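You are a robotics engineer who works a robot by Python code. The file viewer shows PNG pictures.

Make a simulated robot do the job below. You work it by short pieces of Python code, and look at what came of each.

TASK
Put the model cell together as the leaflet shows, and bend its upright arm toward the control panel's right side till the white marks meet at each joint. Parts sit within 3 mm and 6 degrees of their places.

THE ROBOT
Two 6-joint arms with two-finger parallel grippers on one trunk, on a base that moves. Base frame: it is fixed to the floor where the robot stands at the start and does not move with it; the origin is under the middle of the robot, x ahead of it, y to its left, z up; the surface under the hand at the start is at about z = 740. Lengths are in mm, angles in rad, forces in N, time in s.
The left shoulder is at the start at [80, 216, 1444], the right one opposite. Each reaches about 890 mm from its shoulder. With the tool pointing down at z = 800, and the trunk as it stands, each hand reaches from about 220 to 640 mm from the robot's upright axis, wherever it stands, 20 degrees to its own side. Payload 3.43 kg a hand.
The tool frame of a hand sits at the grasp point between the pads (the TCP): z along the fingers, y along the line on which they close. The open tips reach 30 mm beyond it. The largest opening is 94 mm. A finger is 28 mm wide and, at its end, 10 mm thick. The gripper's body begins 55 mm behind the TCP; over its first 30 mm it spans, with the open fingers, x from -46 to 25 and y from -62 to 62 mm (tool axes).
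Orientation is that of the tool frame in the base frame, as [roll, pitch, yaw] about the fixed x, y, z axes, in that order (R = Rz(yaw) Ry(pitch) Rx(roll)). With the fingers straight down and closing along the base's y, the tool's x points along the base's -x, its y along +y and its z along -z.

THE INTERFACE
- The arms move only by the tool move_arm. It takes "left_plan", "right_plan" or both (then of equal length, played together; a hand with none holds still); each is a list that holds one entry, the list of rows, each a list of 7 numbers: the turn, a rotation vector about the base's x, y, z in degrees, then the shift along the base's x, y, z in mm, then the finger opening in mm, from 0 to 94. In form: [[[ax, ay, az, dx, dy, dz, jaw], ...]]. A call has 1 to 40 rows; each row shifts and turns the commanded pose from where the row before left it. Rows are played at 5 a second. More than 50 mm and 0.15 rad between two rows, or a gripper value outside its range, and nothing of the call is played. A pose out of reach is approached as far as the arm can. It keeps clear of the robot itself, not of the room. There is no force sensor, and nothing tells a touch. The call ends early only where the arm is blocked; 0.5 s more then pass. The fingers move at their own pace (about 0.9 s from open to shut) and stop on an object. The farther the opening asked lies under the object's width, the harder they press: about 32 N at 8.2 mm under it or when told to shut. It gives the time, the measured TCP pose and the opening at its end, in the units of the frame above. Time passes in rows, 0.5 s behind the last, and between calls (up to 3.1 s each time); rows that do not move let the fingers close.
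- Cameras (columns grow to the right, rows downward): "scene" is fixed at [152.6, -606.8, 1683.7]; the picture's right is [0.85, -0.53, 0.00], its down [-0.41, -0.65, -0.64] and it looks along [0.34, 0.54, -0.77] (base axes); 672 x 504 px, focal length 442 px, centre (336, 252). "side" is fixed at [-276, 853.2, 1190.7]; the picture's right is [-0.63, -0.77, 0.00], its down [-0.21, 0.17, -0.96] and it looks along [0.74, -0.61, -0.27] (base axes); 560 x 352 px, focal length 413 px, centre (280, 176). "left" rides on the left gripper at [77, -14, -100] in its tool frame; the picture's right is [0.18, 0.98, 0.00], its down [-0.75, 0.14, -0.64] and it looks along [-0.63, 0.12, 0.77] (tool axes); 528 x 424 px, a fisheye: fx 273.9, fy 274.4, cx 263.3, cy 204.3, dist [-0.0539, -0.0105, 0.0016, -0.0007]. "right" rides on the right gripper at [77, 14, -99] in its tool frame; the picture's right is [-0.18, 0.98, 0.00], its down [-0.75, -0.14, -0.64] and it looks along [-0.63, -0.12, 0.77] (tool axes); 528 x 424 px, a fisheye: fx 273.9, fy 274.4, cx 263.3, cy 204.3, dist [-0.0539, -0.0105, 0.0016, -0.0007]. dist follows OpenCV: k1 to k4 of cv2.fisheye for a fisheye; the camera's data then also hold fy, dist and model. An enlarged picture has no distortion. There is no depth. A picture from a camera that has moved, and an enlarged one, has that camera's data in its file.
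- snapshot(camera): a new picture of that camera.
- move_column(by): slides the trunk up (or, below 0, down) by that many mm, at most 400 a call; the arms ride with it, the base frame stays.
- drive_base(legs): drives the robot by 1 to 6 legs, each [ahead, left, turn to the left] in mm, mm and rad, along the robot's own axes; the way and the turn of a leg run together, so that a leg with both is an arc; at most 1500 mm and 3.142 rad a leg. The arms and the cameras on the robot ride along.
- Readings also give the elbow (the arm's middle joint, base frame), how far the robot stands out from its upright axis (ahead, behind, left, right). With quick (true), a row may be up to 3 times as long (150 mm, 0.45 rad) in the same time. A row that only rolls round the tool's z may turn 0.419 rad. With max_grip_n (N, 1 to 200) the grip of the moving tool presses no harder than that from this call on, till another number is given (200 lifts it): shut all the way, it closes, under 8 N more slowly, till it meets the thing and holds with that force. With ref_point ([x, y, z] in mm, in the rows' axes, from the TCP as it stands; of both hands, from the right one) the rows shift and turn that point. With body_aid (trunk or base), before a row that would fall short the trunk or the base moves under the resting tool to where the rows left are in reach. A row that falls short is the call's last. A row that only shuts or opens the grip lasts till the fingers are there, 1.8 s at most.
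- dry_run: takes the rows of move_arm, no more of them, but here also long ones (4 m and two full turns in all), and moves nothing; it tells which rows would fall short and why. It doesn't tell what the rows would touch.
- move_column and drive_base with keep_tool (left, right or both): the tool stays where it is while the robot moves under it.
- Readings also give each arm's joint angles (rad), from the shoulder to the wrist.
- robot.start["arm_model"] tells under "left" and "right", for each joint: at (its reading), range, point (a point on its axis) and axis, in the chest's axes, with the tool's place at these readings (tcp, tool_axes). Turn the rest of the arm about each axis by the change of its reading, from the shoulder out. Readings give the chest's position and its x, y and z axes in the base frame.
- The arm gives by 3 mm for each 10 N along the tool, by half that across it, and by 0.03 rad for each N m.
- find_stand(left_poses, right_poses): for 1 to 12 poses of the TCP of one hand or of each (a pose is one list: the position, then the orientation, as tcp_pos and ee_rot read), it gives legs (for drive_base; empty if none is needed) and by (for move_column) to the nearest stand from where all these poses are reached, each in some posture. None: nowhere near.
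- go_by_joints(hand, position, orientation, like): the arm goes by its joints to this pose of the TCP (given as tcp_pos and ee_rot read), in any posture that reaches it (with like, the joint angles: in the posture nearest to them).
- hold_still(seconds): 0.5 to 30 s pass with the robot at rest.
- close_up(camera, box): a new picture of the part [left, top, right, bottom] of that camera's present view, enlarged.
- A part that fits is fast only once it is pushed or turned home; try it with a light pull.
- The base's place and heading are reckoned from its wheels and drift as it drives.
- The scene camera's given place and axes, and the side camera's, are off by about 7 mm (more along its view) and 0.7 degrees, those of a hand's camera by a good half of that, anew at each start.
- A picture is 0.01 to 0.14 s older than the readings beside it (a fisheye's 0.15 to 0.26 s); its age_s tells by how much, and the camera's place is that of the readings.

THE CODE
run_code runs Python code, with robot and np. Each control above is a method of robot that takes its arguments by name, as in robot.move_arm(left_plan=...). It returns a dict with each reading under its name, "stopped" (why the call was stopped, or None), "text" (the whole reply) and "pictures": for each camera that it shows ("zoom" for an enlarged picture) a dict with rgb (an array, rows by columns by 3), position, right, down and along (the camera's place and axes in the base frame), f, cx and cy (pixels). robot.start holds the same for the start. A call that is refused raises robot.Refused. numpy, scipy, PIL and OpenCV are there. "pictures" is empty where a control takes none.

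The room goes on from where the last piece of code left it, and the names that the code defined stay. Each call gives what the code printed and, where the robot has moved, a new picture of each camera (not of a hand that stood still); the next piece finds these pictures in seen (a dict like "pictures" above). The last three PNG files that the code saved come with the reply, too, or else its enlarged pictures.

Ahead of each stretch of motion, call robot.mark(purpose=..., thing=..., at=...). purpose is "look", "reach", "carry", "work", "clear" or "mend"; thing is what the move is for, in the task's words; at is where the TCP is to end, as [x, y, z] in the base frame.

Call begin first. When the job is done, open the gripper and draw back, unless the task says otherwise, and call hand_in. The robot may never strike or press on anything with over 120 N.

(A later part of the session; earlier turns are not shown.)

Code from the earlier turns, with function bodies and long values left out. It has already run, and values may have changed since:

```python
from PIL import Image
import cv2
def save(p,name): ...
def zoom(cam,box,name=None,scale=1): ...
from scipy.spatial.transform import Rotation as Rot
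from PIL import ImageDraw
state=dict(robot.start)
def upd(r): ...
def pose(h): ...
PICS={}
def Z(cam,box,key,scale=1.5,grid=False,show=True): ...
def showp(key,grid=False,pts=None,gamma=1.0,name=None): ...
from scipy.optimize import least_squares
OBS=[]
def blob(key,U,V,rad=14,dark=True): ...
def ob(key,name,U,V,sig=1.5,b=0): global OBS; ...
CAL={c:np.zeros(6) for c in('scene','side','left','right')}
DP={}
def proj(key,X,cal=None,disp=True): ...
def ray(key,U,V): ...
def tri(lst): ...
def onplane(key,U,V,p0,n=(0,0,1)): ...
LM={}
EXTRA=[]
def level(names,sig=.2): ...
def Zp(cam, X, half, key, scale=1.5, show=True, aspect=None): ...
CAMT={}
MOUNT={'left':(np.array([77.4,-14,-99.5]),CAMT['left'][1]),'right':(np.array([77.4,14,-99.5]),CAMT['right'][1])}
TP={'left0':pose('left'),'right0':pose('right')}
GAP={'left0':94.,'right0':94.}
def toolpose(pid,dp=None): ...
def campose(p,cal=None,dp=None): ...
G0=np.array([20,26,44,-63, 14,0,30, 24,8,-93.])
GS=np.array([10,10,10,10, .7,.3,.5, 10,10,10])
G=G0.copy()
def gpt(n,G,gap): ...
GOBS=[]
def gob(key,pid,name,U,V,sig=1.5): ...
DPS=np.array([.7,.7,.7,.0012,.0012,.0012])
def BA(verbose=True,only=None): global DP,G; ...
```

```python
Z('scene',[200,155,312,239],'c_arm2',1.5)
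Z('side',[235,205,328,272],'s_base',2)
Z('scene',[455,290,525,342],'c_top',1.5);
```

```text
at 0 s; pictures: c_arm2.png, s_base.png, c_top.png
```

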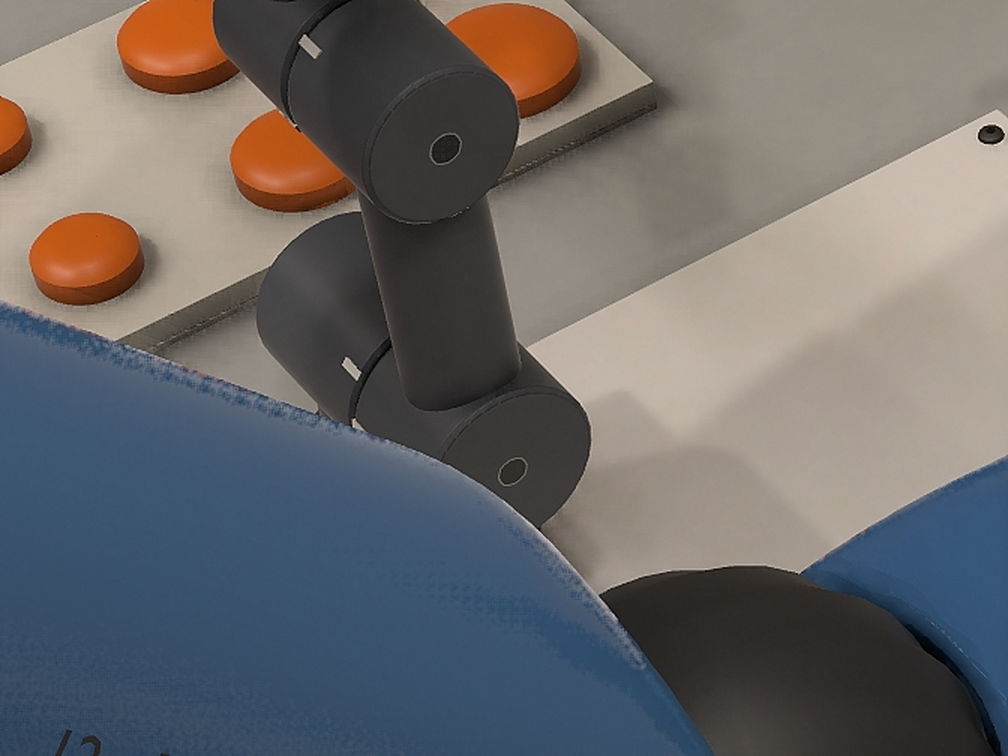

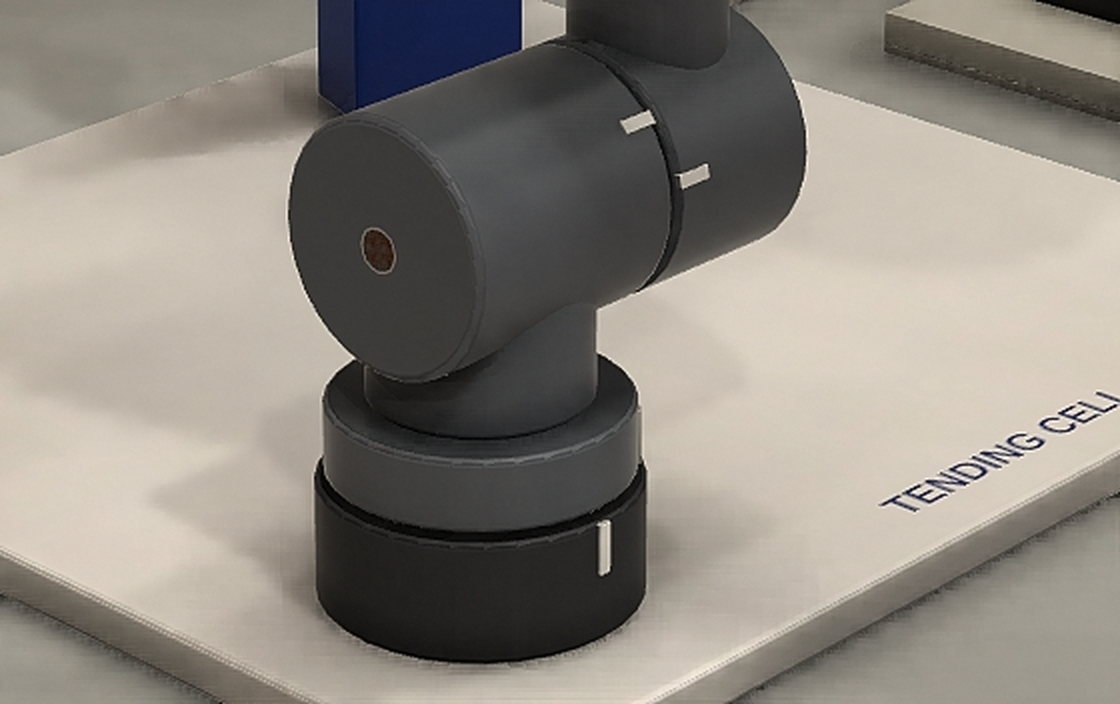

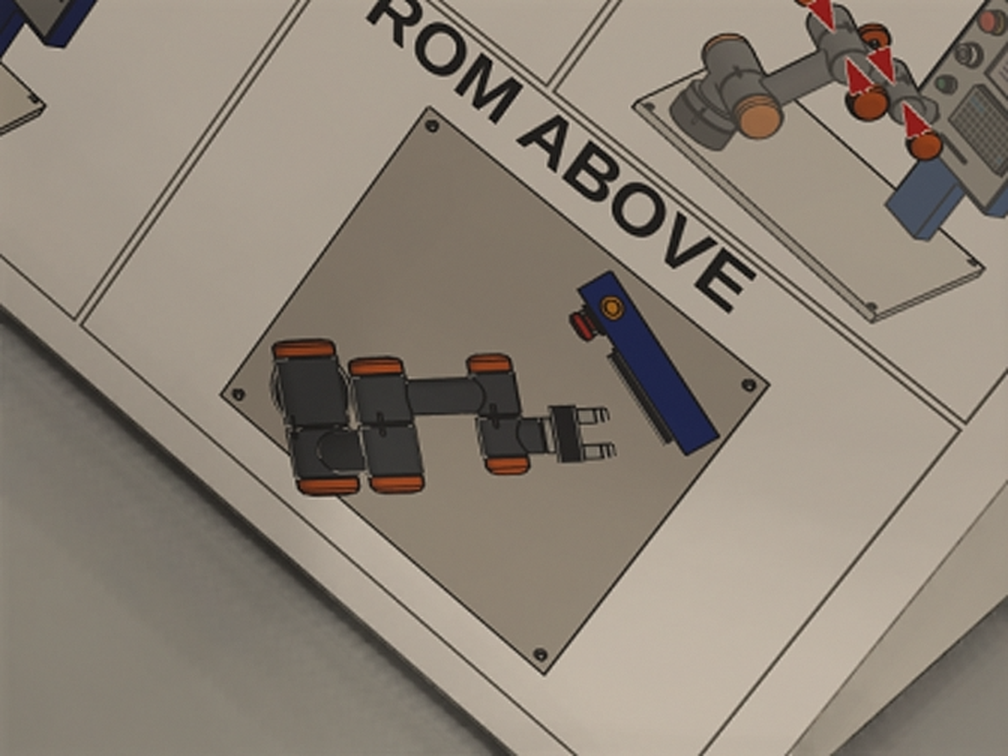

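```python
unit=lambda v: np.array(v,float)/np.linalg.norm(v)
ex=unit((LM['scr_FL']+LM['scr_FR']-LM['scr_NL']-LM['scr_NR'])*[1,1,0]); ez=np.array([0,0,1.]); ey=np.cross(ez,ex)
print('plate angle',np.degrees(np.arctan2(ex[1],ex[0])))
def two(a,b,ax):
    o1,d1=ray(*a); o2,d2=ray(*b)
    s=np.linalg.solve(np.stack([d1,-d2,-ax],1),o2-o1)
    return o1+s[0]*d1,o2+s[1]*d2
Js={}
for n,a,b in[('sh',('s_base',378,250),('c_arm2',513,471)),('el',('s_panel',439,523),('c_arm2',445,148)),('wr',('s_panel',442,137),('c_lg',291,581))]:
    L,R_=two(a,b,ey); Js[n]=(L,R_); print(n,L,R_,'x',L@ex,'yL',L@ey,'yR',R_@ey,'len',(L-R_)@ey)
x0=np.mean([Js[n][0]@ex for n in Js])
print('top pin',(lambda P:(P,P@ey))(onplane('c_lg',226,399,x0*ex,ex)))
# white marks: intersect ray with cylinders
def cylhit(key,U,V,c,ax,r):
    o,d=ray(key,U,V); w=o-c; w_=w-(w@ax)*ax; d_=d-(d@ax)*ax
    A=d_@d_;B=2*w_@d_;C=w_@w_-r*r; D=B*B-4*A*C
    t=(-B-np.sqrt(max(D,0)))/(2*A); return o+t*d
def rad(key,pts,c,ax):
    return [np.linalg.norm(onplane(key,U,V,c,ax)-c) for U,V in pts]
print('sh r',rad('s_base',[(289,215),(345,113),(420,382),(486,290)],Js['sh'][0],ey),rad('c_arm2',[(591,440),(540,390)],Js['sh'][1],ey))
print('el r',rad('s_panel',[(381,510),(430,433),(455,609),(514,540)],Js['el'][0],ey),rad('c_arm2',[(519,120),(420,224),(364,170),(460,70)],Js['el'][1],ey))
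print('wr r',rad('s_panel',[(395,130),(440,61),(452,211),(502,140)],Js['wr'][0],ey),rad('c_lg',[(354,560),(275,648),(221,595),(300,505)],Js['wr'][1],ey))
print('hole r',rad('s_base',[(361,246),(395,255),(376,227),(381,274)],Js['sh'][0],ey))
for n,r,l in[('sh',31.5,[('s_base',639,122),('s_base',693,176),('c_arm2',352,369)]),('el',27.5,[('s_panel',602,432),('s_panel',594,549),('c_arm2',310,45)]),('wr',23,[('s_panel',608,141),('s_panel',577,162)])]:
    for q in l:
        P=cylhit(*q,Js[n][0],ey,r); w=P-Js[n][0]; print(n,q,'y',round(P@ey,1),'ang from up toward +x',round(np.degrees(np.arctan2(w@ex,w[2])),1))
# top view
src=np.float32([[432,125],[749,385],[540,654],[238,395]]); names=['scr_FL','scr_FR','scr_NR','scr_NL']
k=2.5
def tomap(P): return [(450-P[1])*k,(750-P[0])*k]
dst=np.float32([tomap(LM[n]) for n in names]); Hm=cv2.getPerspectiveTransform(src,dst)
im=cv2.warpPerspective(np.array(Image.open('c_top.png')),Hm,(int(480*k),int(470*k)),flags=cv2.INTER_CUBIC); im=Image.fromarray(im); d=ImageDraw.Draw(im)
for x in range(300,751,50): d.line([0,(750-x)*k,im.width,(750-x)*k],fill=(0,160,0)); d.text((2,(750-x)*k),str(x),fill=(0,0,255))
for y in range(0,451,50): d.line([(450-y)*k,0,(450-y)*k,im.height],fill=(0,160,0)); d.text(((450-y)*k+2,2),str(y),fill=(0,0,255))
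im.save('a.png')
```

```text
plate angle 7.34028357692081
sh [394.91 348.61 837.69] [408.26 244.93 837.69] x 436.20742530831296 yL 295.29499272192174 yR 190.7644226932051 len 104.53057002871665
el [397.09 330.94 963.11] [408.15 245.08 963.11] x 436.1123482781408 yL 277.4922062640065 yR 190.92661471899706 len 86.56559154500941
wr [ 397.49  328.69 1068.49] [ 406.64  257.61 1068.49] x 436.22183017914807 yL 275.21147577855214 yR 203.54619825928313 len 71.66527751926901
top pin (array([ 404.55,  273.5 , 1114.17]), np.float64(219.57365025361486))
sh r [np.float64(26.899505610828786), np.float64(29.463289129166657), np.float64(28.70691399532572), np.float64(31.286537018329504)] [np.float64(27.549053507559762), np.float64(28.786486793033124)]
el r [np.float64(22.681423758777118), np.float64(24.93109704875144), np.float64(24.033732197159118), np.float64(28.222064302776577)] [np.float64(23.83641999581932), np.float64(24.27153131803556), np.float64(25.428022234983015), np.float64(24.465074921642653)]
wr r [np.float64(17.75213463992955), np.float64(20.015845863704982), np.float64(19.692411937143532), np.float64(22.0221247322075)] [np.float64(18.6749727443456), np.float64(18.974561602320833), np.float64(20.244877959672227), np.float64(21.136297612700005)]
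hole r [np.float64(5.097304237317612), np.float64(5.035939518421738), np.float64(5.019385686402331), np.float64(5.206262867517686)]
sh ('s_base', 639, 122) y 241.5 ang from up toward +x -51.0
sh ('s_base', 693, 176) y 231.3 ang from up toward +x -78.4
sh ('c_arm2', 352, 369) y 238.8 ang from up toward +x -48.4
el ('s_panel', 602, 432) y 231.4 ang from up toward +x -41.5
el ('s_panel', 594, 549) y 242.8 ang from up toward +x -110.0
el ('c_arm2', 310, 45) y 227.9 ang from up toward +x -38.2
wr ('s_panel', 608, 141) y 234.7 ang from up toward +x -97.6
wr ('s_panel', 577, 162) y 245.9 ang from up toward +x -109.3
at 0 s; pictures: a.png
```

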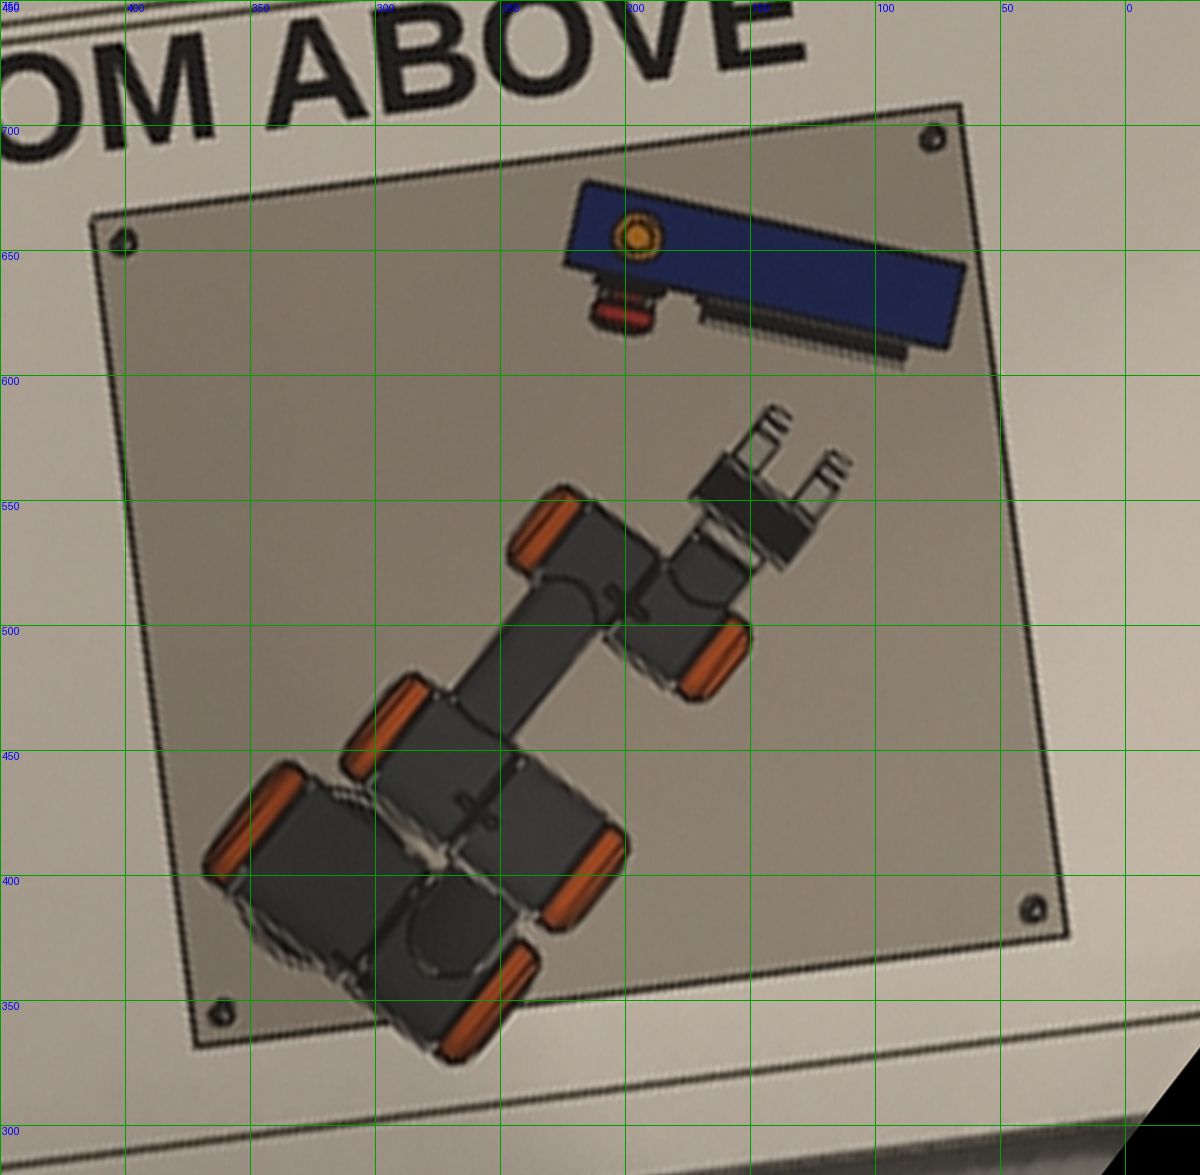

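```python
AM=robot.start['arm_model']
def rodr(a,th):
    a=np.asarray(a,float); n=np.linalg.norm(a)
    if n<1e-9: return np.eye(3)
    a=a/n; K=np.array([[0,-a[2],a[1]],[a[2],0,-a[0]],[-a[1],a[0],0]]); return np.eye(3)+np.sin(th)*K+(1-np.cos(th))*K@K
JI=[0,1,3,4,5,6]
def FK(h,q,chest):
    m=AM[h]; R=np.eye(3); t=np.zeros(3); pts=[];axs=[]
    for i in JI:
        p=np.array(m['point'][i]); a=np.array(m['axis'][i])
        pts.append(R@p+t+chest); axs.append(R@unit(a))
        Ri=rodr(a,q[i]-m['at'][i]); t=R@(p-Ri@p)+t; R=R@Ri
    return R@np.array(m['tcp'])+t+chest, R@np.array(m['tool_axes']).T, np.array(pts), np.array(axs)
def IK(h,t,R,q0,chest,it=40):
    q=np.array(q0,float); lo=np.array(AM[h]['range'])[:,0]; hi=np.array(AM[h]['range'])[:,1]
    for _ in range(it):
        p,Rr,pts,axs=FK(h,q,chest); e=np.concatenate([(t-p)/300,Rot.from_matrix(R@Rr.T).as_rotvec()])
        if np.abs(e).max()<2e-4: break
        J=np.concatenate([np.cross(axs,p-pts).T/300,axs.T]); dq=J.T@np.linalg.solve(J@J.T+1e-4*np.eye(6),e)
        dq*=min(1,0.3/np.abs(dq).max()); q[JI]+=dq; q=np.clip(q,lo,hi)
    return q,np.linalg.norm(e[:3])*300+np.linalg.norm(e[3:])*200
def chest(): return np.array([0,0,state['chest position'][2]])
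def handspheres(h,t,R,gap=94):
    S=[]; sg=1 if h=='right' else -1
    for s in(-1,1):
        for x in(-9,0,9):
            for z in(25,17,9): S.append((x,s*(gap/2+5),z,5,0))
        for x in(-6.5,6.5):
            for z in(-3,-15,-27,-39,-50): S.append((x,s*(gap/2+7.5),z,8,0))
        S.append((0,s*(gap/2+6),-63,10,1))
    for y in(-39,-13,13,39):
        for x in(-12,12):
            for z in(-67,-85,-97): S.append((x,y,z,14,1))
    for y in(-18,0,18):
        for z in(-85,-105): S.append((-33,y,z,15,1))
    for z in(-130,-160): S.append((0,0,z,42,2))
    S.append((0,0,-205,50,2)); S.append((84,sg*15,-108,26,3)); S.append((58,sg*8,-125,20,3))
    S=np.array(S,float); return np.c_[S[:,:3]@R.T+t,S[:,3:]]
def armspheres(h,q,ch):
    p,R,pts,axs=FK(h,q,ch); sh,el,wr=pts[1],pts[2],pts[4]; S=[]
    for s in np.linspace(0,1,7): S.append((*(sh+(el-sh)*s),72-8*s,5))
    f0=wr-unit(wr-pts[3])*np.linalg.norm(wr-el)
    for s in np.linspace(0.2,0.9,8): S.append((*((el*(1-s*3)+s*3*f0 if s<0.33 else f0)*(1-s)+wr*s),60-20*s,4))
    return np.array(S)
def overlay(key,S,name='a'):
    p=PICS[key]; s=p['scale']; im=Image.fromarray(p['rgb']); im=im.resize((int(im.width*s),int(im.height*s)),Image.LANCZOS); d=ImageDraw.Draw(im); pos,A=campose(p)
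    for c in S:
        (u,v),=proj(key,c[:3]); r=c[3]*p['f']*s/((c[:3]-pos)@A[:,2]); d.ellipse([u-r,v-r,u+r,v+r],outline=(0,255,0))
    im.save(name+'.png')
Z('scene',[100,10,500,310],'c_all',1.5,show=False); Z('side',[170,0,480,195],'s_all',2,show=False)
S=np.concatenate([np.r_[handspheres(h,*pose(h)),armspheres(h,state[h+'_joint angles'],chest())] for h in('left','right')])
overlay('c_all',S,'a'); overlay('s_all',S,'b')
p=Z('side',[215,170,270,205],'s_body',2)
for h in('left','right'): print(FK(h,state[h+'_joint angles'],chest())[0])
```

```text
[ 516.02  375.34 1000.92]
[ 618.46 -143.03 1000.04]
at 0 s; pictures: a.png, b.png, s_body.png
```

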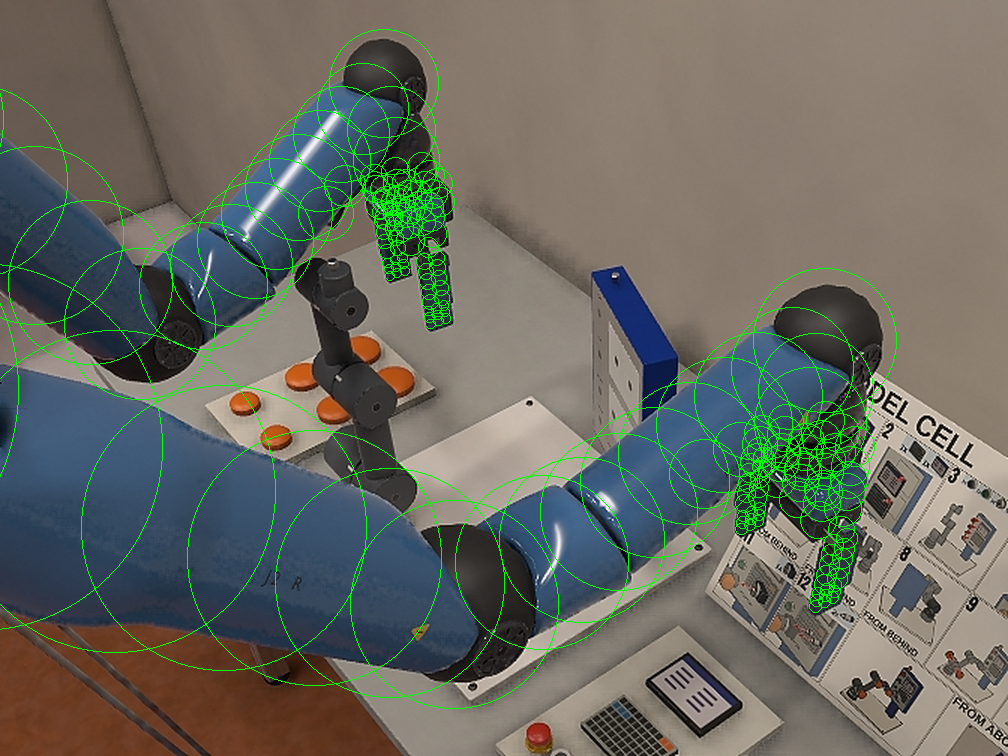

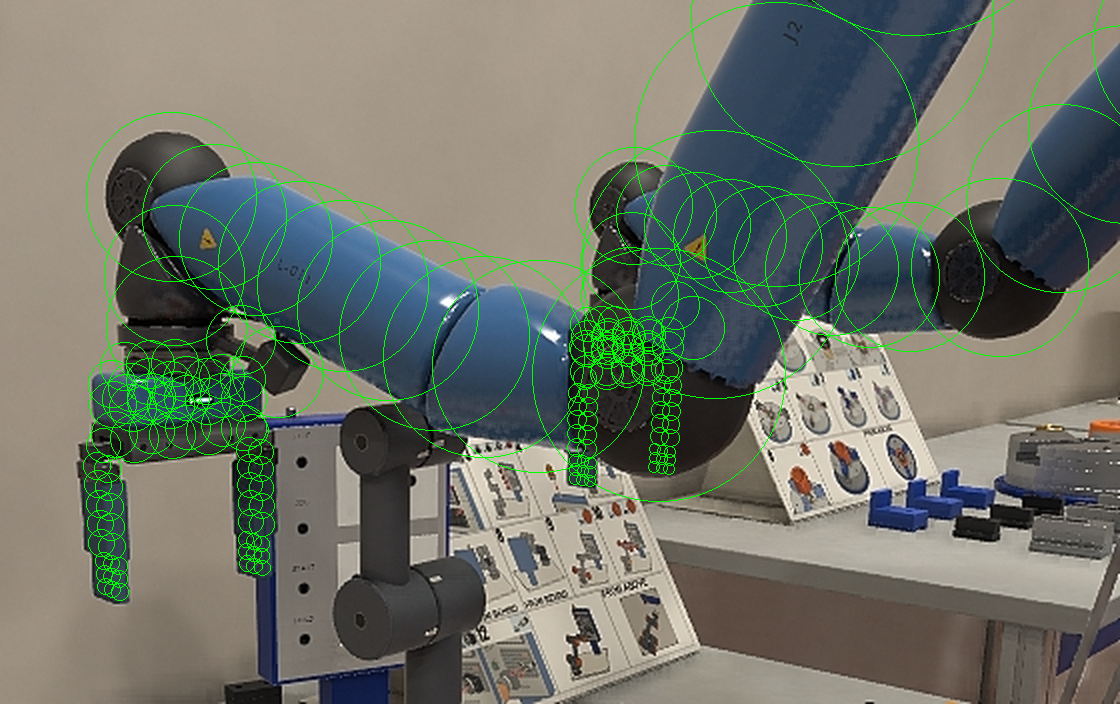

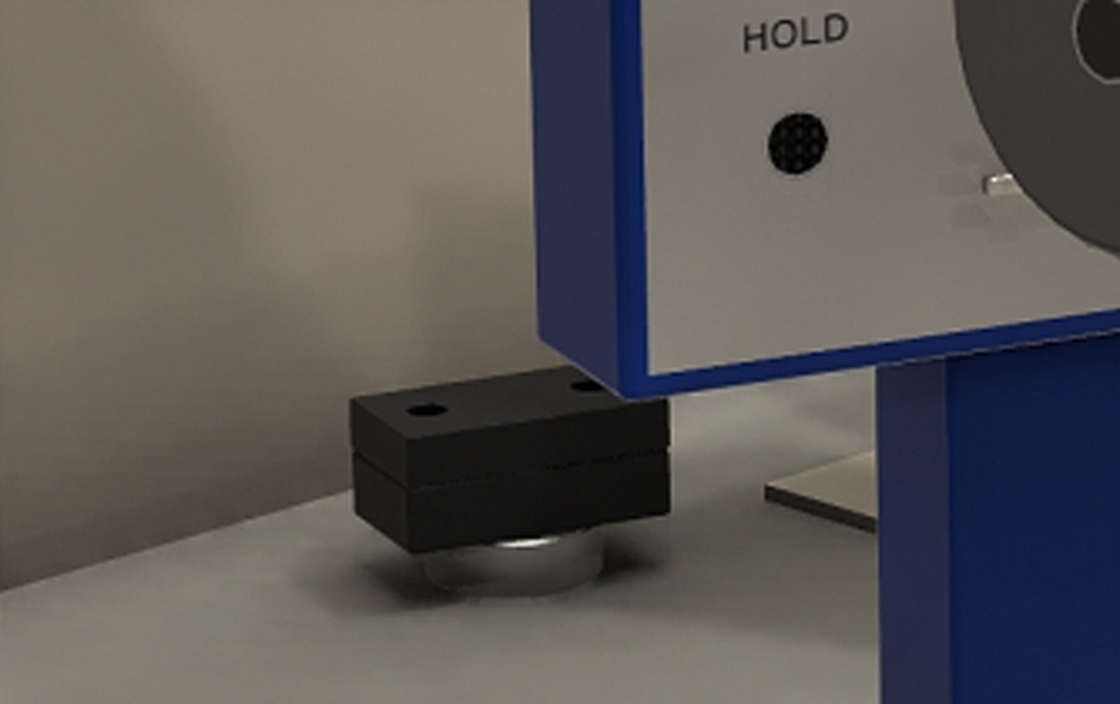

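```python
ZT=738.5
print('table z from tray bottoms', tri([('c_parts',408,741),('s_parts',773,392)]), tri([('c_parts',123,413),('s_parts',557,511)]))
print('body foot near pt',onplane('s_body',514,597,ZT),'L',onplane('s_body',426,577,ZT),'R',onplane('s_body',603,572,ZT))
for z in(766,770,774): print(z,[onplane('s_body',*q,z) for q in[(350,398),(409,437),(668,400),(427,410),(588,386)]])
print('right cam corner',[onplane('r0_g',893,392,z) for z in (755,770)],[onplane('r0_g',905,407,z) for z in (755,770)])
print('table far edge',onplane('s_body',0,591,ZT),onplane('s_body',350,491,ZT),onplane('c_panel',62,0,ZT),onplane('c_panel',400,252,ZT), onplane('c_lg',696,199,ZT))
print('table near edge',onplane('c_parts2',0,295,ZT),onplane('c_parts2',375,755,ZT),onplane('s_plate',560,703,ZT))
print('leaflet bottom',onplane('c_plate',853,330,ZT), onplane('s_parts',432,120,ZT), onplane('s_body',765,500,ZT))
PICS['c0']=dict(robot.start['pictures']['scene'],cam='scene',scale=1); PICS['s0']=dict(robot.start['pictures']['side'],cam='side',scale=1)
LB0=onplane('c_plate',853,330,ZT); LB1=onplane('c0',501,351,ZT); print(LB1)
ld=unit(LB0-LB1); o,d=ray('c0',586,247); s=((LB1-o)@ld)/(d@ld); LT1=o+s*d; print('leaflet top right',LT1)
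print('table corner',onplane('c0',393,472,ZT),onplane('c0',574,305,ZT))
for n,a,b in[('red',(243,362),(513,383)),('jog',(307,436),(564,364)),('green',(373,511),(614,345)),('black',(441,587),(661,323))]: print(n,tri([('c_parts',*a),('s_parts',*b)]))
for n,a,b in[('f1',(426,133),(756,256)),('f2',(542,261),(807,232)),('lamp',(626,633),(989,232))]: print(n,tri([('c_parts2',*a),('s_parts',*b)]))
for n,a,b,c in[('capS_R',(826,346),(413,415),(273,583)),('capS_L',(579,472),(588,428),(181,480)),('capM_R',(656,246),(337,643),None),('capM_L',(413,353),(478,651),None),('capL_R',(507,160),(286,793),None),('capL_L',(269,251),(404,799),None)]:
    print(n,tri([('s_caps',*a),('l0_a',*b)]+([('c_arm',*c)] if c else [])))
print('panel corners top',[onplane('c_panel',*q,1046) for q in[(402,163),(513,139),(713,464),(591,492)]])
```

```text
table z from tray bottoms (array([ 394.81, -196.04,  739.13]), array([0.35, 0.35])) (array([374.07, -37.07, 739.43]), array([0.47, 0.47]))
body foot near pt [840.17 113.88 738.5 ] L [858.55 119.49 738.5 ] R [841.63  94.65 738.5 ]
766 [array([878.22, 121.05, 766.  ]), array([853.22, 125.49, 766.  ]), array([842.74,  79.65, 766.  ]), array([864.09, 114.68, 766.  ]), array([858.12,  85.62, 766.  ])]
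770 [array([867.28, 128.  , 770.  ]), array([842.51, 132.39, 770.  ]), array([832.13,  86.99, 770.  ]), array([853.28, 121.69, 770.  ]), array([847.36,  92.9 , 770.  ])]
774 [array([856.34, 134.95, 774.  ]), array([831.81, 139.3 , 774.  ]), array([821.52,  94.34, 774.  ]), array([842.47, 128.7 , 774.  ]), array([836.61, 100.19, 774.  ])]
right cam corner [array([836.95, 126.71, 755.  ]), array([824.06, 115.66, 770.  ])] [array([853.98, 139.82, 755.  ]), array([840.36, 128.2 , 770.  ])]
table far edge [898.11 179.44 738.5 ] [906.95 103.43 738.5 ] [818.05 808.23 738.5 ] [847.45 571.83 738.5 ] [805.62 892.3  738.5 ]
table near edge [ 324.14 -195.69  738.5 ] [ 343.84 -342.68  738.5 ] [242.03 429.22 738.5 ]
leaflet bottom [667.54  21.2  738.5 ] [ 722.16 -392.07  738.5 ] [856.46  50.01 738.5 ]
[ 725.19 -390.54  738.5 ]
leaflet top right [ 890.56 -367.38  987.91]
table corner [ 358.15 -471.93  738.5 ] [ 971.55 -392.45  738.5 ]
red (array([412.06, -58.78, 770.33]), array([0.03, 0.03]))
jog (array([416.76, -94.47, 767.82]), array([0.03, 0.03]))
green (array([ 421.3 , -130.19,  765.83]), array([0.2, 0.2]))
black (array([ 426.01, -165.87,  765.13]), array([0.1, 0.1]))
f1 (array([ 429.12, -230.31,  777.59]), array([0.04, 0.04]))
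f2 (array([ 434.93, -273.72,  777.08]), array([0.01, 0.01]))
lamp (array([ 403.2 , -357.25,  767.65]), array([0.37, 0.37]))
capS_R (array([349.51, 501.12, 762.87]), array([0.89, 1.36, 0.68]))
capS_L (array([338.69, 584.55, 761.81]), array([1.13, 2.41, 1.96]))
capM_R (array([432.52, 512.37, 763.  ]), array([1.36, 1.36]))
capM_L (array([421.49, 595.67, 761.98]), array([1.9, 1.9]))
capL_R (array([515.57, 523.57, 762.73]), array([1.85, 1.85]))
capL_L (array([504.89, 606.86, 762.52]), array([2.41, 2.41]))
panel corners top [array([ 644.92,  222.71, 1046.  ]), array([ 677.28,  216.25, 1046.  ]), array([ 643.8 ,   65.35, 1046.  ]), array([ 611.09,   72.23, 1046.  ])]
at 0 s; pictures: none, as the robot has not moved
```

```python
ZT=739.5; ZP=750.3
print('base sil',[(lambda P:(P,P@ey))(onplane('s_base',*q,x0*ex,ex)) for q in[(481.5,592),(481,395)]], 'dia',(647-316)/2/PICS['s_base']['f']*((np.array([399,320,765])-campose(PICS['s_base'])[0])@campose(PICS['s_base'])[1][:,2]))
for k,a,b,P in[('c_arm2',(385,300),(503,280),[406,265,900]),('s_panel',(440,320),(547,320),[400,310,1015]),('s_panel',(539,650),(660,650),[406,265,900]),('c_lg',(180,470),(297,455),[404,273,1095])]:
    print('tube dia',np.hypot(a[0]-b[0],a[1]-b[1])/PICS[k]['scale']/PICS[k]['f']*((np.array(P)-campose(PICS[k])[0])@campose(PICS[k])[1][:,2]), onplane(k,(a[0]+b[0])/2,(a[1]+b[1])/2,x0*ex,ex)@ey)
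nin=unit([np.cos(np.radians(-12.66)),np.sin(np.radians(-12.66)),0]); pl=np.cross(ez,nin)  # inward normal, panel's left
print('KR',onplane('l0_b',*blob('l0_b',331,126,30),LM['SL'],nin))
for n in('STOP','JOG','START','HOLD','SL','SR','KL','pin'): print(n,(LM[n]-LM['STOP'])@np.stack([nin,pl,ez],1))
for k,l in[('l0_b',[(426,232),(274,371),(175,180),(453,210),(217,156),(354,86),(533,136)]),('s_panel',[(388,146),(391,320),(607,299),(391,355),(607,336)]),('c_panel',[(465,338),(572,527),(466,520),(466,558)])]:
    for q in l: print(k,q,(onplane(k,*q,LM['SL'],nin)-LM['STOP'])@np.stack([nin,pl,ez],1))
```

```text
base sil [(array([398.76, 318.45, 748.13]), np.float64(264.8929653669702)), (array([398.78, 318.33, 794.81]), np.float64(264.77509696195136))] dia 71.94548202353023
tube dia 35.09043504961277 212.84705366617194
tube dia 29.27632327272644 255.70959021256013
tube dia 35.444159127830254 211.38633132720025
tube dia 30.24594693826845 220.47415453957507
KR [616.66  99.17 919.51]
STOP [0. 0. 0.]
JOG [  0.    -0.   -51.17]
START [ -0.01   0.03 -98.2 ]
HOLD [  -0.01    0.   -139.39]
SL [  0.03 -53.06 -20.96]
SR [  0.05 -93.14 -20.94]
KL [  0.01 -45.09 -96.17]
pin [17.16  0.73 39.36]
l0_b (426, 232) [  0.03 -29.6  -52.01]
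l0_b (274, 371) [  0.03 -29.09   9.94]
l0_b (175, 180) [   0.03 -115.6   -51.5 ]
l0_b (453, 210) [  0.03 -28.74 -65.97]
l0_b (217, 156) [   0.03 -116.54  -66.32]
l0_b (354, 86) [   0.03 -115.98 -125.55]
l0_b (533, 136) [   0.03  -29.39 -124.79]
s_panel (388, 146) [  0.03 -28.85  10.16]
s_panel (391, 320) [  0.03 -29.26 -52.31]
s_panel (607, 299) [   0.03 -116.96  -52.23]
s_panel (391, 355) [  0.03 -29.11 -65.08]
s_panel (607, 336) [   0.03 -117.07  -66.17]
c_panel (465, 338) [  0.03 -30.15  10.43]
c_panel (572, 527) [   0.03 -116.68   10.58]
c_panel (466, 520) [  0.03 -30.62 -51.25]
c_panel (466, 558) [  0.03 -30.54 -64.96]
at 0 s; pictures: none, as the robot has not moved
```

```python
def Rz(d): return rodr([0,0,1],np.radians(d))
def RR(a,d): return rodr(a,np.radians(d))
def Rtool(z,y):
    z=unit(z); y=unit(np.array(y,float)-z*(z@np.array(y,float))); return np.stack([np.cross(y,z),y,z],1)
B0=np.array([398.77,318.4,0.]); yb=264.85
MZ=dict(sh=837.7,L1=125.4,L2=105.4)
def model(th):
    d=Rz(th[0])@ex; a=Rz(th[0])@ey
    u=lambda t: d*np.sin(np.radians(t))+ez*np.cos(np.radians(t))
    S=B0+ez*MZ['sh']; u1,u2,u3=u(th[1]),u(th[1]+th[2]),u(th[1]+th[2]+th[3]); E=S+u1*MZ['L1']; W=E+u2*MZ['L2']
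    return dict(d=d,a=a,S=S,E=E,W=W,u1=u1,u2=u2,u3=u3)
TH=[0,0,0,0]; CAPON={}
def model_cyls(th):
    m=model(th); a=m['a']; Y=lambda y: a*(y-yb); c=lambda n: 11 if CAPON.get(n) else 0
    C={'base':(B0+ez*748,B0+ez*796,36),'neck':(B0+ez*796,m['S'],26),'sh':(m['S']+Y(190.8-c('shR')),m['S']+Y(295.3+c('shL')),29.5),'upper':(m['S']+Y(212),m['E']+Y(212),17.7),
     'el':(m['E']+Y(190.9-c('elR')),m['E']+Y(277.5+c('elL')),25),'fore':(m['E']+Y(256),m['W']+Y(256),14.8),'wr':(m['W']+Y(203.5-c('wrR')),m['W']+Y(275.2+c('wrL')),20),
     'stub':(m['W']+Y(220),m['W']+Y(220)+m['u3']*36,15.3),'mpin':(m['W']+Y(220),m['W']+Y(220)+m['u3']*46,5)}
    return C
def sd_box(P,c,A,half):
    q=np.abs((P-c)@A)-half; return np.linalg.norm(np.maximum(q,0),axis=1)+np.minimum(q.max(1),0)
def sd_cyl(P,a,b,r):
    ax=unit(b-a); L=np.linalg.norm(b-a); w=P-(a+b)/2; h=w@ax; q=np.stack([np.linalg.norm(w-np.outer(h,ax),axis=1)-r,np.abs(h)-L/2],1)
    return np.linalg.norm(np.maximum(q,0),axis=1)+np.minimum(q.max(1),0)
AP=np.stack([ex,ey,ez],1); AN=np.stack([nin,pl,ez],1); P0=LM['STOP'].copy()
def pan(n,l,z): return P0+AN@np.array([n,l,z],float)
lu=unit(LT1-LB1); lu=unit(lu-ld*(lu@ld))
BOX={'table':(np.array([577,215,720.]),AP,np.array([312,690,19.5])),'plate':(np.array([519.7,218.7,744]),AP,np.array([167,174,6.5])),
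 'tray':(np.array([503.5,-101.6,745]),AP,np.array([120,80,5.3])),'ctray':(np.array([428,555.4,745]),AP,np.array([125,80,5.3])),'ftray':(np.array([432,-252,745]),AP,np.array([21,42,5.3])),
 'panel':(pan(16.5,-52.5,-67),AN,np.array([17,77.5,98])),'post':(pan(17,-52.5,-215),AN,np.array([11,23,52])),
 'leaflet':((LB0+LB1)/2+lu*150,np.stack([lu,ld,np.cross(lu,ld)],1),np.array([152,210,4])),'lfoot':((LB0+LB1)/2+ex*95+ez*2,AP,np.array([97,210,3])),
 'wall':(np.array([1010,115,1000.]),AP,np.array([100,2000,1000]))}
CYL={'ppin':(LM['pin']-ez*10,LM['pin'],5)}
PARTS={'kb':np.array([488.5,-103.4,0]),'scr':np.array([572.7,-92.6,0]),'red':np.array([412.06,-58.78,0]),'jog':np.array([416.76,-94.47,0]),'green':np.array([421.3,-130.19,0]),'black':np.array([426.01,-165.87,0]),'f1':np.array([429.12,-230.31,0]),'f2':np.array([434.93,-273.72,0]),'lamp':np.array([403.2,-357.25,0])}
for n,r,zt in[('red',13.5,771),('jog',13.5,768),('green',9.5,766),('black',10,765.5),('f1',6,778),('f2',6,778),('lamp',9.7,768)]: CYL[n]=(PARTS[n]+ez*740,PARTS[n]+ez*zt,r)
BOX['kb']=(PARTS['kb']+ez*755,AP,np.array([28,41.5,5])); BOX['scr']=(PARTS['scr']+ez*755,AP,np.array([28.7,41.5,5]))
CAPP={'wrR':[349.5,501.1],'wrL':[338.7,584.5],'elR':[432.5,512.2],'elL':[421.7,595.5],'shR':[515.6,523.2],'shL':[504.8,606.5]}
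for n,r in[('wr',20),('el',25),('sh',29.5)]:
    for s in'LR': PARTS[n+s]=np.array(CAPP[n+s]+[0]); CYL['cap'+n+s]=(PARTS[n+s]+ez*745,PARTS[n+s]+ez*763,r)
BOX['block']=(np.array([849.7,107.4,755]),Rz(-12.9),np.array([13,24,15.5]))
def armspheres(h,q,ch):
    p,R,pts,axs=FK(h,q,ch); sh,el,wr=pts[1],pts[2],pts[4]; S=[]
    for s in np.linspace(0,1,8): S.append((*(sh+(el-sh)*s),64-9*s,5))
    f0=wr-unit(wr-pts[3])*np.linalg.norm(wr-el)
    for s in np.linspace(0.15,0.92,10): S.append((*((el*(1-s*3)+s*3*f0 if s<0.33 else f0)*(1-s)+wr*s),51-13*s,4))
    return np.array(S)
_hs=handspheres
def handspheres(h,t,R,gap=94):
    S=_hs(h,t,R,gap); S[S[:,3]==50,3]=42; S[S[:,3]==42,3]=40; S[S[:,3]==26,3]=22; return S
def clear(S,th=None,skip=()):
    out={}
    for n,b in BOX.items():
        if n not in skip: d=sd_box(S[:,:3],*b)-S[:,3]; out[n]=(d.min(),int(S[d.argmin(),4]))
    for n,c in {**CYL,**model_cyls(TH if th is None else th)}.items():
        if n not in skip: d=sd_cyl(S[:,:3],*c)-S[:,3]; out[n]=(d.min(),int(S[d.argmin(),4]))
    return out
PN=['finger','body','wrist','cam','fore','upper','held']
def fmt(c,lim=25): return ' '.join(f"{n}:{v[0]:.0f}({PN[v[1]]})" for n,v in sorted(c.items(),key=lambda kv:kv[1][0]) if v[0]<lim)
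def jmargin(h,q):
    r=np.array(AM[h]['range']); return np.minimum(q-r[:,0],r[:,1]-q)[JI].min()
def seedq(h,t,R,ch,q0=None,n=12):
    q=np.array(state[h+'_joint angles'] if q0 is None else q0,float); p0,R0,_,_=FK(h,q,ch); rv=Rot.from_matrix(R@R0.T).as_rotvec()
    for s in np.linspace(0,1,n+1)[1:]: q,e=IK(h,p0+(t-p0)*s,Rot.from_rotvec(rv*s).as_matrix()@R0,q,ch)
    return q,e
def test(h,t,R,zc,gap=94,q0=None,th=None,skip=(),base=(0,0),lim=25,label=''):
    ch=np.array([base[0],base[1],zc]); q,e=seedq(h,t,R,ch,q0)
    c=clear(np.r_[handspheres(h,t,R,gap),armspheres(h,q,ch)],th,skip); print(label,f'e={e:.1f} jm={jmargin(h,q):.2f}',q[JI],fmt(c,lim)); return q
Rdown=lambda yaw: Rz(yaw)@np.diag([-1.,1,-1])
Rins=Rtool(nin,pl)
for zc in(1340,1300,1260):
    print(zc)
    q=test('right',PARTS['kb']+ez*782,Rdown(7.4),zc,label='kb')
    test('right',PARTS['scr']+ez*782,Rdown(7.4),zc,label='scr')
    test('right',PARTS['kb']+ez*860,Rdown(7.4),zc,label='kb up')
    q=test('right',pan(-31.5,-73.1,-96.1),Rins,zc,q0=q,label='kb ins')
    test('right',pan(-70,-73.1,-96.1),Rins,zc,q0=q,label='kb pre')
    test('right',pan(-31.5,-73.1,-21),Rins,zc,q0=q,label='scr ins')
    test('right',pan(-70,-73.1,-21),Rins,zc,q0=q,label='scr pre')
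```

```text
1340
kb e=0.0 jm=0.33 [-0.27  0.19  1.49  0.   -1.67  0.14] tray:2(finger) kb:5(finger) table:12(finger)
scr e=0.0 jm=0.46 [-0.24  0.45  1.1   0.   -1.55  0.12] tray:2(finger) scr:5(finger) table:12(finger)
kb up e=0.0 jm=0.10 [-0.27  0.21  1.7   0.   -1.91  0.14] 
kb ins e=0.0 jm=0.76 [-0.9   0.5   0.8  -1.7  -1.14  1.87] panel:1(finger)
kb pre e=0.0 jm=0.80 [-0.97  0.43  0.91 -1.66 -1.2   1.82] 
scr ins e=0.1 jm=0.89 [-0.9   0.43  1.16 -1.56 -1.12  1.55] panel:1(finger)
scr pre e=0.1 jm=0.81 [-0.97  0.38  1.24 -1.55 -1.19  1.52] 
1300
kb e=0.0 jm=0.21 [-0.27  0.19  1.6   0.   -1.8   0.14] tray:2(finger) kb:5(finger) table:12(finger)
scr e=0.1 jm=0.32 [-0.24  0.44  1.24  0.   -1.68  0.12] tray:2(finger) scr:5(finger) table:12(finger)
kb up e=9.5 jm=0.00 [-0.27  0.24  1.79  0.   -2.01  0.14] 
kb ins e=0.0 jm=0.88 [-0.9   0.45  1.01 -1.62 -1.12  1.69] panel:1(finger)
kb pre e=0.0 jm=0.81 [-0.97  0.39  1.1  -1.6  -1.19  1.65] 
scr ins e=0.1 jm=0.88 [-0.9   0.42  1.29 -1.5  -1.13  1.41] panel:1(finger)
scr pre e=0.1 jm=0.81 [-0.97  0.38  1.36 -1.5  -1.2   1.39] 
1260
kb e=0.0 jm=0.09 [-0.27  0.21  1.7   0.   -1.92  0.14] tray:2(finger) kb:5(finger) table:12(finger)
scr e=0.0 jm=0.20 [-0.24  0.45  1.35  0.   -1.8   0.12] tray:2(finger) scr:5(finger) table:12(finger)
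kb up e=59.5 jm=0.00 [-0.27  0.29  1.87  0.   -2.01  0.14] 
kb ins e=0.1 jm=0.89 [-0.9   0.43  1.18 -1.55 -1.12  1.53] panel:1(finger)
kb pre e=0.0 jm=0.81 [-0.97  0.38  1.25 -1.55 -1.19  1.51] 
scr ins e=0.1 jm=0.87 [-0.9   0.44  1.4  -1.45 -1.14  1.28] panel:1(finger)
scr pre e=0.1 jm=0.80 [-0.97  0.39  1.47 -1.46 -1.21  1.26]
at 0 s; pictures: none, as the robot has not moved
```

```python
def dirv(yaw,pitch): return np.array([np.cos(np.radians(yaw))*np.cos(np.radians(pitch)),np.sin(np.radians(yaw))*np.cos(np.radians(pitch)),-np.sin(np.radians(pitch))])
def Ryp(yaw,pitch,roll=0): return Rtool(dirv(yaw,pitch),Rz(yaw)@[0,1,0])@Rz(roll)
def fishuv(h,t,R,X):
    x=CAL[h]; A=R@MOUNT[h][1]; pos=t+R@MOUNT[h][0]+A@x[:3]; q=(np.atleast_2d(X)-pos)@A; r=np.hypot(q[:,0],q[:,1]); th=np.arctan2(r,q[:,2])
    thd=th*(1-0.0539*th**2-0.0105*th**4+0.0016*th**6-0.0007*th**8); return np.stack([263.3+273.9*thd*q[:,0]/r,204.3+274.4*thd*q[:,1]/r],1)
zc=1320
for t,yaw,pit in[((590,420,950),-55,35),((600,430,930),-60,30),((610,430,930),-60,35)]:
    R=Ryp(yaw,pit); test('left',np.array(t,float),R,zc,lim=70); print(fishuv('left',np.array(t,float),R,[pan(0,0,0),pan(0,0,-140),pan(0,-115,0),pan(0,-115,-130)]).round().tolist())
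q0=None
for beta in(15,20,25):
    Ri=Rtool(Rz(beta)@nin,-ez)
    for n,dz in[('red',0),('black',-139.4)]:
        Rp=Rtool(RR(ex,beta)@-ez,-ex); 
        if beta==20: print(Rp[:,0],Ri[:,0])
        q=test('right',PARTS[n]+ez*755-Rp[:,2]*30,Rp,zc,gap=40,label=f'{beta} pick',skip=('kb','scr'))
        test('right',pan(-5,0,dz)-Ri[:,2]*30,Ri,zc,gap=40,q0=q,label='ins',lim=40)
        test('right',pan(-40,0,dz)-Ri[:,2]*30,Ri,zc,gap=40,q0=q,label='pre',lim=40)
```

```text
e=0.0 jm=0.24 [ 0.69  0.54  1.26  0.98 -1.77 -1.42] el:62(fore) wr:65(fore) fore:69(fore)
[[170.0, 233.0], [186.0, 120.0], [131.0, 215.0], [142.0, 132.0]]
 e=0.0 jm=0.25 [ 0.71  0.65  0.97  1.05 -1.75 -1.62] wr:64(fore)
[[177.0, 231.0], [190.0, 122.0], [143.0, 210.0], [152.0, 130.0]]
 e=0.0 jm=0.26 [ 0.68  0.67  0.98  0.96 -1.74 -1.59] wr:54(fore) fore:64(fore) el:69(fore)
[[167.0, 247.0], [181.0, 136.0], [135.0, 226.0], [144.0, 145.0]]
15 pick e=0.0 jm=0.29 [-0.28 -0.01  1.77  0.26 -1.72 -1.38] tray:2(finger) red:7(finger) table:13(finger) jog:15(finger)
ins e=0.0 jm=0.96 [-0.9   0.47  1.23 -1.47 -0.87 -0.16] panel:2(finger) ppin:17(finger) el:22(wrist) wr:36(wrist) upper:39(wrist)
pre e=0.1 jm=0.90 [-0.97  0.42  1.3  -1.46 -0.93 -0.19] el:14(wrist) wr:27(wrist) upper:32(wrist) panel:37(finger)
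15 pick e=0.0 jm=0.21 [ 0.03 -0.    1.77  0.27 -1.8  -1.67] tray:2(finger) black:10(finger) table:13(finger) green:23(finger)
ins e=0.0 jm=0.38 [-0.9   0.66  0.42 -1.95 -0.96  0.61] panel:2(finger) sh:15(wrist) post:19(finger) upper:19(wrist)
pre e=0.0 jm=0.59 [-0.97  0.55  0.62 -1.85 -0.98  0.48] sh:7(wrist) upper:10(wrist) panel:37(finger) el:37(wrist)
[ 0.12 -0.93 -0.34] [ 0.13 -0.99  0.  ]
20 pick e=0.0 jm=0.30 [-0.22 -0.01  1.76  0.35 -1.7  -1.42] tray:1(finger) red:7(finger) table:12(finger) jog:14(finger)
ins e=0.0 jm=0.99 [-0.87  0.42  1.3  -1.41 -0.76 -0.22] panel:1(finger) ppin:17(finger)
pre e=0.1 jm=0.93 [-0.94  0.37  1.37 -1.41 -0.83 -0.24] el:28(wrist) panel:36(finger)
[ 0.12 -0.93 -0.34] [ 0.13 -0.99  0.  ]
20 pick e=0.0 jm=0.20 [ 0.08  0.    1.74  0.35 -1.8  -1.71] tray:1(finger) black:10(finger) table:12(finger) green:24(finger)
ins e=0.0 jm=0.60 [-0.87  0.55  0.63 -1.96 -0.82  0.54] panel:1(finger) post:18(finger) sh:36(wrist) upper:40(wrist)
pre e=0.0 jm=0.73 [-0.94  0.47  0.77 -1.87 -0.86  0.44] sh:23(wrist) upper:26(wrist) panel:36(finger)
25 pick e=0.0 jm=0.32 [-0.17 -0.02  1.74  0.44 -1.69 -1.47] tray:0(finger) red:7(finger) table:11(finger) jog:13(finger)
ins e=0.0 jm=1.02 [-0.84  0.38  1.36 -1.34 -0.65 -0.29] panel:0(finger) ppin:16(finger)
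pre e=0.1 jm=0.96 [-0.91  0.33  1.43 -1.34 -0.72 -0.3 ] panel:35(finger) el:39(body)
25 pick e=0.0 jm=0.19 [ 0.14  0.02  1.7   0.43 -1.81 -1.75] tray:0(finger) black:10(finger) table:11(finger) green:24(finger)
ins e=0.0 jm=0.72 [-0.84  0.48  0.75 -2.   -0.7   0.54] panel:0(finger) post:18(finger)
pre e=0.0 jm=0.84 [-0.91  0.41  0.87 -1.9  -0.74  0.44] sh:32(body) panel:35(finger)
at 0 s; pictures: none, as the robot has not moved
```

```python
CMD={'left':[np.array([515.5,375.4,1000.2]),np.diag([-1.,1,-1]),94.],'right':[np.array([618.9,-142.2,1000.0]),np.diag([-1.,1,-1]),94.]}
def lerp(A,B,s):
    rv=Rot.from_matrix(B[1]@A[1].T).as_rotvec(); return (A[0]+(B[0]-A[0])*s,Rot.from_rotvec(rv*s).as_matrix()@A[1])
def ang(Ra,Rb): return np.linalg.norm(Rot.from_matrix(Rb@Ra.T).as_rotvec())
def W(p,R=None,jaw=None,v=42,r=30,w=0.135): return dict(p=np.array(p,float),R=R,jaw=jaw,v=v,r=r,w=w)
def plan(h,wps,N=None,start=None,ease=True):
    p,R,jaw=start or CMD[h]; K=[(p.copy(),R.copy())]; J=[]
    for w in wps:
        K.append((w['p'],K[-1][1] if w['R'] is None else w['R'])); jaw=jaw if w['jaw'] is None else w['jaw']; J.append(jaw)
    L=[max(np.linalg.norm(K[i+1][0]-K[i][0]),ang(K[i][1],K[i+1][1])*150,1e-6) for i in range(len(wps))]
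    D=[]  # dense (pose, seg)
    for i,w in enumerate(wps):
        s0=0 if i==0 else min(wps[i-1]['r']/L[i],.5); s1=1 if i==len(wps)-1 else 1-min(w['r']/L[i],.5)
        for s in np.linspace(s0,s1,30): D.append((lerp(K[i],K[i+1],s),i))
        if i<len(wps)-1:
            A=lerp(K[i],K[i+1],s1); B=lerp(K[i+1],K[i+2],min(w['r']/L[i+1],.5))
            for s in np.linspace(0,1,16)[1:-1]: D.append((lerp(lerp(A,K[i+1],s),lerp(K[i+1],B,s),s),i if s<.5 else i+1))
    ds=np.array([np.linalg.norm(D[i+1][0][0]-D[i][0][0]) for i in range(len(D)-1)]); da=np.array([ang(D[i][0][1],D[i+1][0][1]) for i in range(len(D)-1)])
    dl=np.maximum(np.maximum(ds,da*300),1e-6)
    vm=dl/np.maximum(np.maximum(ds/np.array([wps[d[1]]['v'] for d in D[1:]]),da/np.array([wps[d[1]]['w'] for d in D[1:]])),1e-9); vm=np.minimum(vm,45)
    acc=16; V=np.r_[vm[0],np.minimum(vm[:-1],vm[1:]),vm[-1]]
    if ease: V[0]=min(V[0],4); V[-1]=min(V[-1],2)
    for i in range(len(dl)): V[i+1]=min(V[i+1],np.sqrt(V[i]**2+2*acc*dl[i]))
    for i in range(len(dl))[::-1]: V[i]=min(V[i],np.sqrt(V[i+1]**2+2*acc*dl[i]))
    T=np.r_[0,np.cumsum(dl/((V[1:]+V[:-1])/2))]; n=N or max(1,int(np.ceil(T[-1]))); out=[]
    for tt in np.linspace(0,T[-1],n+1)[1:]:
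        i=min(np.searchsorted(T,tt,side='right')-1,len(dl)-1); P=lerp(D[i][0],D[i+1][0],min(1,(tt-T[i])/(T[i+1]-T[i]))); out.append((P[0],P[1],J[D[i+1][1]]))
    return out
def torows(h,path,start=None):
    p,R,_=start or CMD[h]; rows=[]
    for P,Q,j in path:
        rows.append([*np.degrees(Rot.from_matrix(Q@R.T).as_rotvec()),*(P-p),float(j)]); p,R=P,Q
    return [[float(x) for x in r] for r in rows]
BASE=[0.,0.]
def sim(h,path,skip=(),held=None,zc=None,q0=None,lim=25,ths=None,gap=None,dz=0):
    q=np.array(state[h+'_joint angles'] if q0 is None else q0,float); ch=np.array([BASE[0],BASE[1],zc or state['chest position'][2]]); worst={}; emax=0; jm=9; dq=0
    for i,(P,Q,j) in enumerate(path):
        qn,e=IK(h,P,Q,q,ch); dq=max(dq,np.abs(qn-q).max()); q=qn; emax=max(emax,e); jm=min(jm,jmargin(h,q))
        S=np.r_[handspheres(h,P,Q,gap or j),armspheres(h,q,ch)]
        if held is not None: S=np.r_[S,np.c_[held[:,:3]@Q.T+P,held[:,3],np.full(len(held),6)]]
        for n,v in clear(S,None if ths is None else ths[i],skip).items():
            if n not in worst or v[0]<worst[n][0]: worst[n]=v
    print(f'{h}: rows {len(path)} ikerr {emax:.1f} jmargin {jm:.2f} maxdq {dq:.2f} qend',q[JI],'|',fmt(worst,lim)); return q
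LOG=[]
def report(r,hs):
    upd(r)
    for h in hs:
        t,R=pose(h); p,Q,j=CMD[h]; f=FK(h,state[h+'_joint angles'],np.array([BASE[0],BASE[1],state['chest position'][2]]))
        print(h,'t=',state['time_s'],'tcp',t,'err',t-p,'tool-frame',Q.T@(t-p),'rot err',np.degrees(Rot.from_matrix(R@Q.T).as_rotvec()),'gap',state[h+'_finger_gap'],'fk err',f[0]-p,'chest',state['chest position'])
        LOG.append((h,state['time_s'],t,R,p.copy(),Q.copy(),np.array(state[h+'_joint angles']),np.array(state['chest position']),state[h+'_finger_gap']))
    if r.get('stopped'): print('STOPPED',r['stopped']); print(r['text'])
def go(left=None,right=None,**kw):
    paths={h:list(p) for h,p in(('left',left),('right',right)) if p is not None}; n=max(len(p) for p in paths.values())
    for h in paths: paths[h]+= [paths[h][-1]]*(n-len(paths[h]))
    for i in range(0,n,40):
        r=robot.move_arm(**{h+'_plan':[torows(h,p[i:i+40])] for h,p in paths.items()},**kw)
        for h,p in paths.items(): CMD[h]=[x.copy() if hasattr(x,'copy') else x for x in p[i:i+40][-1]]
        report(r,paths)
        if r.get('stopped'): raise RuntimeError('stopped')
    return r
def column(by,**kw):
    r=robot.move_column(by=by,**kw)
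    for h in CMD:
        if kw.get('keep_tool') not in(h,'both'): CMD[h][0]=CMD[h][0]+[0,0,by]
    report(r,CMD); return r
drop=124
tl=np.array([585,435,955.]); Rl=Ryp(-62,12)
test('left',tl,Rl,1320,lim=70); print(fishuv('left',tl,Rl,[pan(0,0,0),pan(0,0,-140),pan(0,-115,0),pan(0,-115,-130)]).round().tolist())
pl_=plan('left',[W([535,450,1010],Ryp(-25,70),r=60),W(tl+ez*drop,Rl)])
pr_=plan('right',[W(PARTS['kb']+ez*(835+drop),Rdown(7.4))],N=len(pl_))
sim('left',pl_,lim=60); sim('right',pr_,lim=60)
print(robot.dry_run(left_plan=[torows('left',pl_)],right_plan=[torows('right',pr_)])['text'])
```

```text
e=0.0 jm=0.18 [ 0.77  0.69  0.79  1.33 -1.82 -1.72] 
[[202.0, 155.0], [218.0, 49.0], [168.0, 133.0], [177.0, 56.0]]
left: rows 15 ikerr 0.0 jmargin 0.05 maxdq 0.14 qend [ 0.77  0.69  0.8   1.33 -1.82 -1.72] | wr:13(fore) stub:16(fore) mpin:20(fore) fore:27(fore)
right: rows 15 ikerr 0.1 jmargin 0.11 maxdq 0.05 qend [-0.27  0.21  1.69  0.   -1.9   0.14] | 
every row is in reach
at 0 s; pictures: scene, side
```

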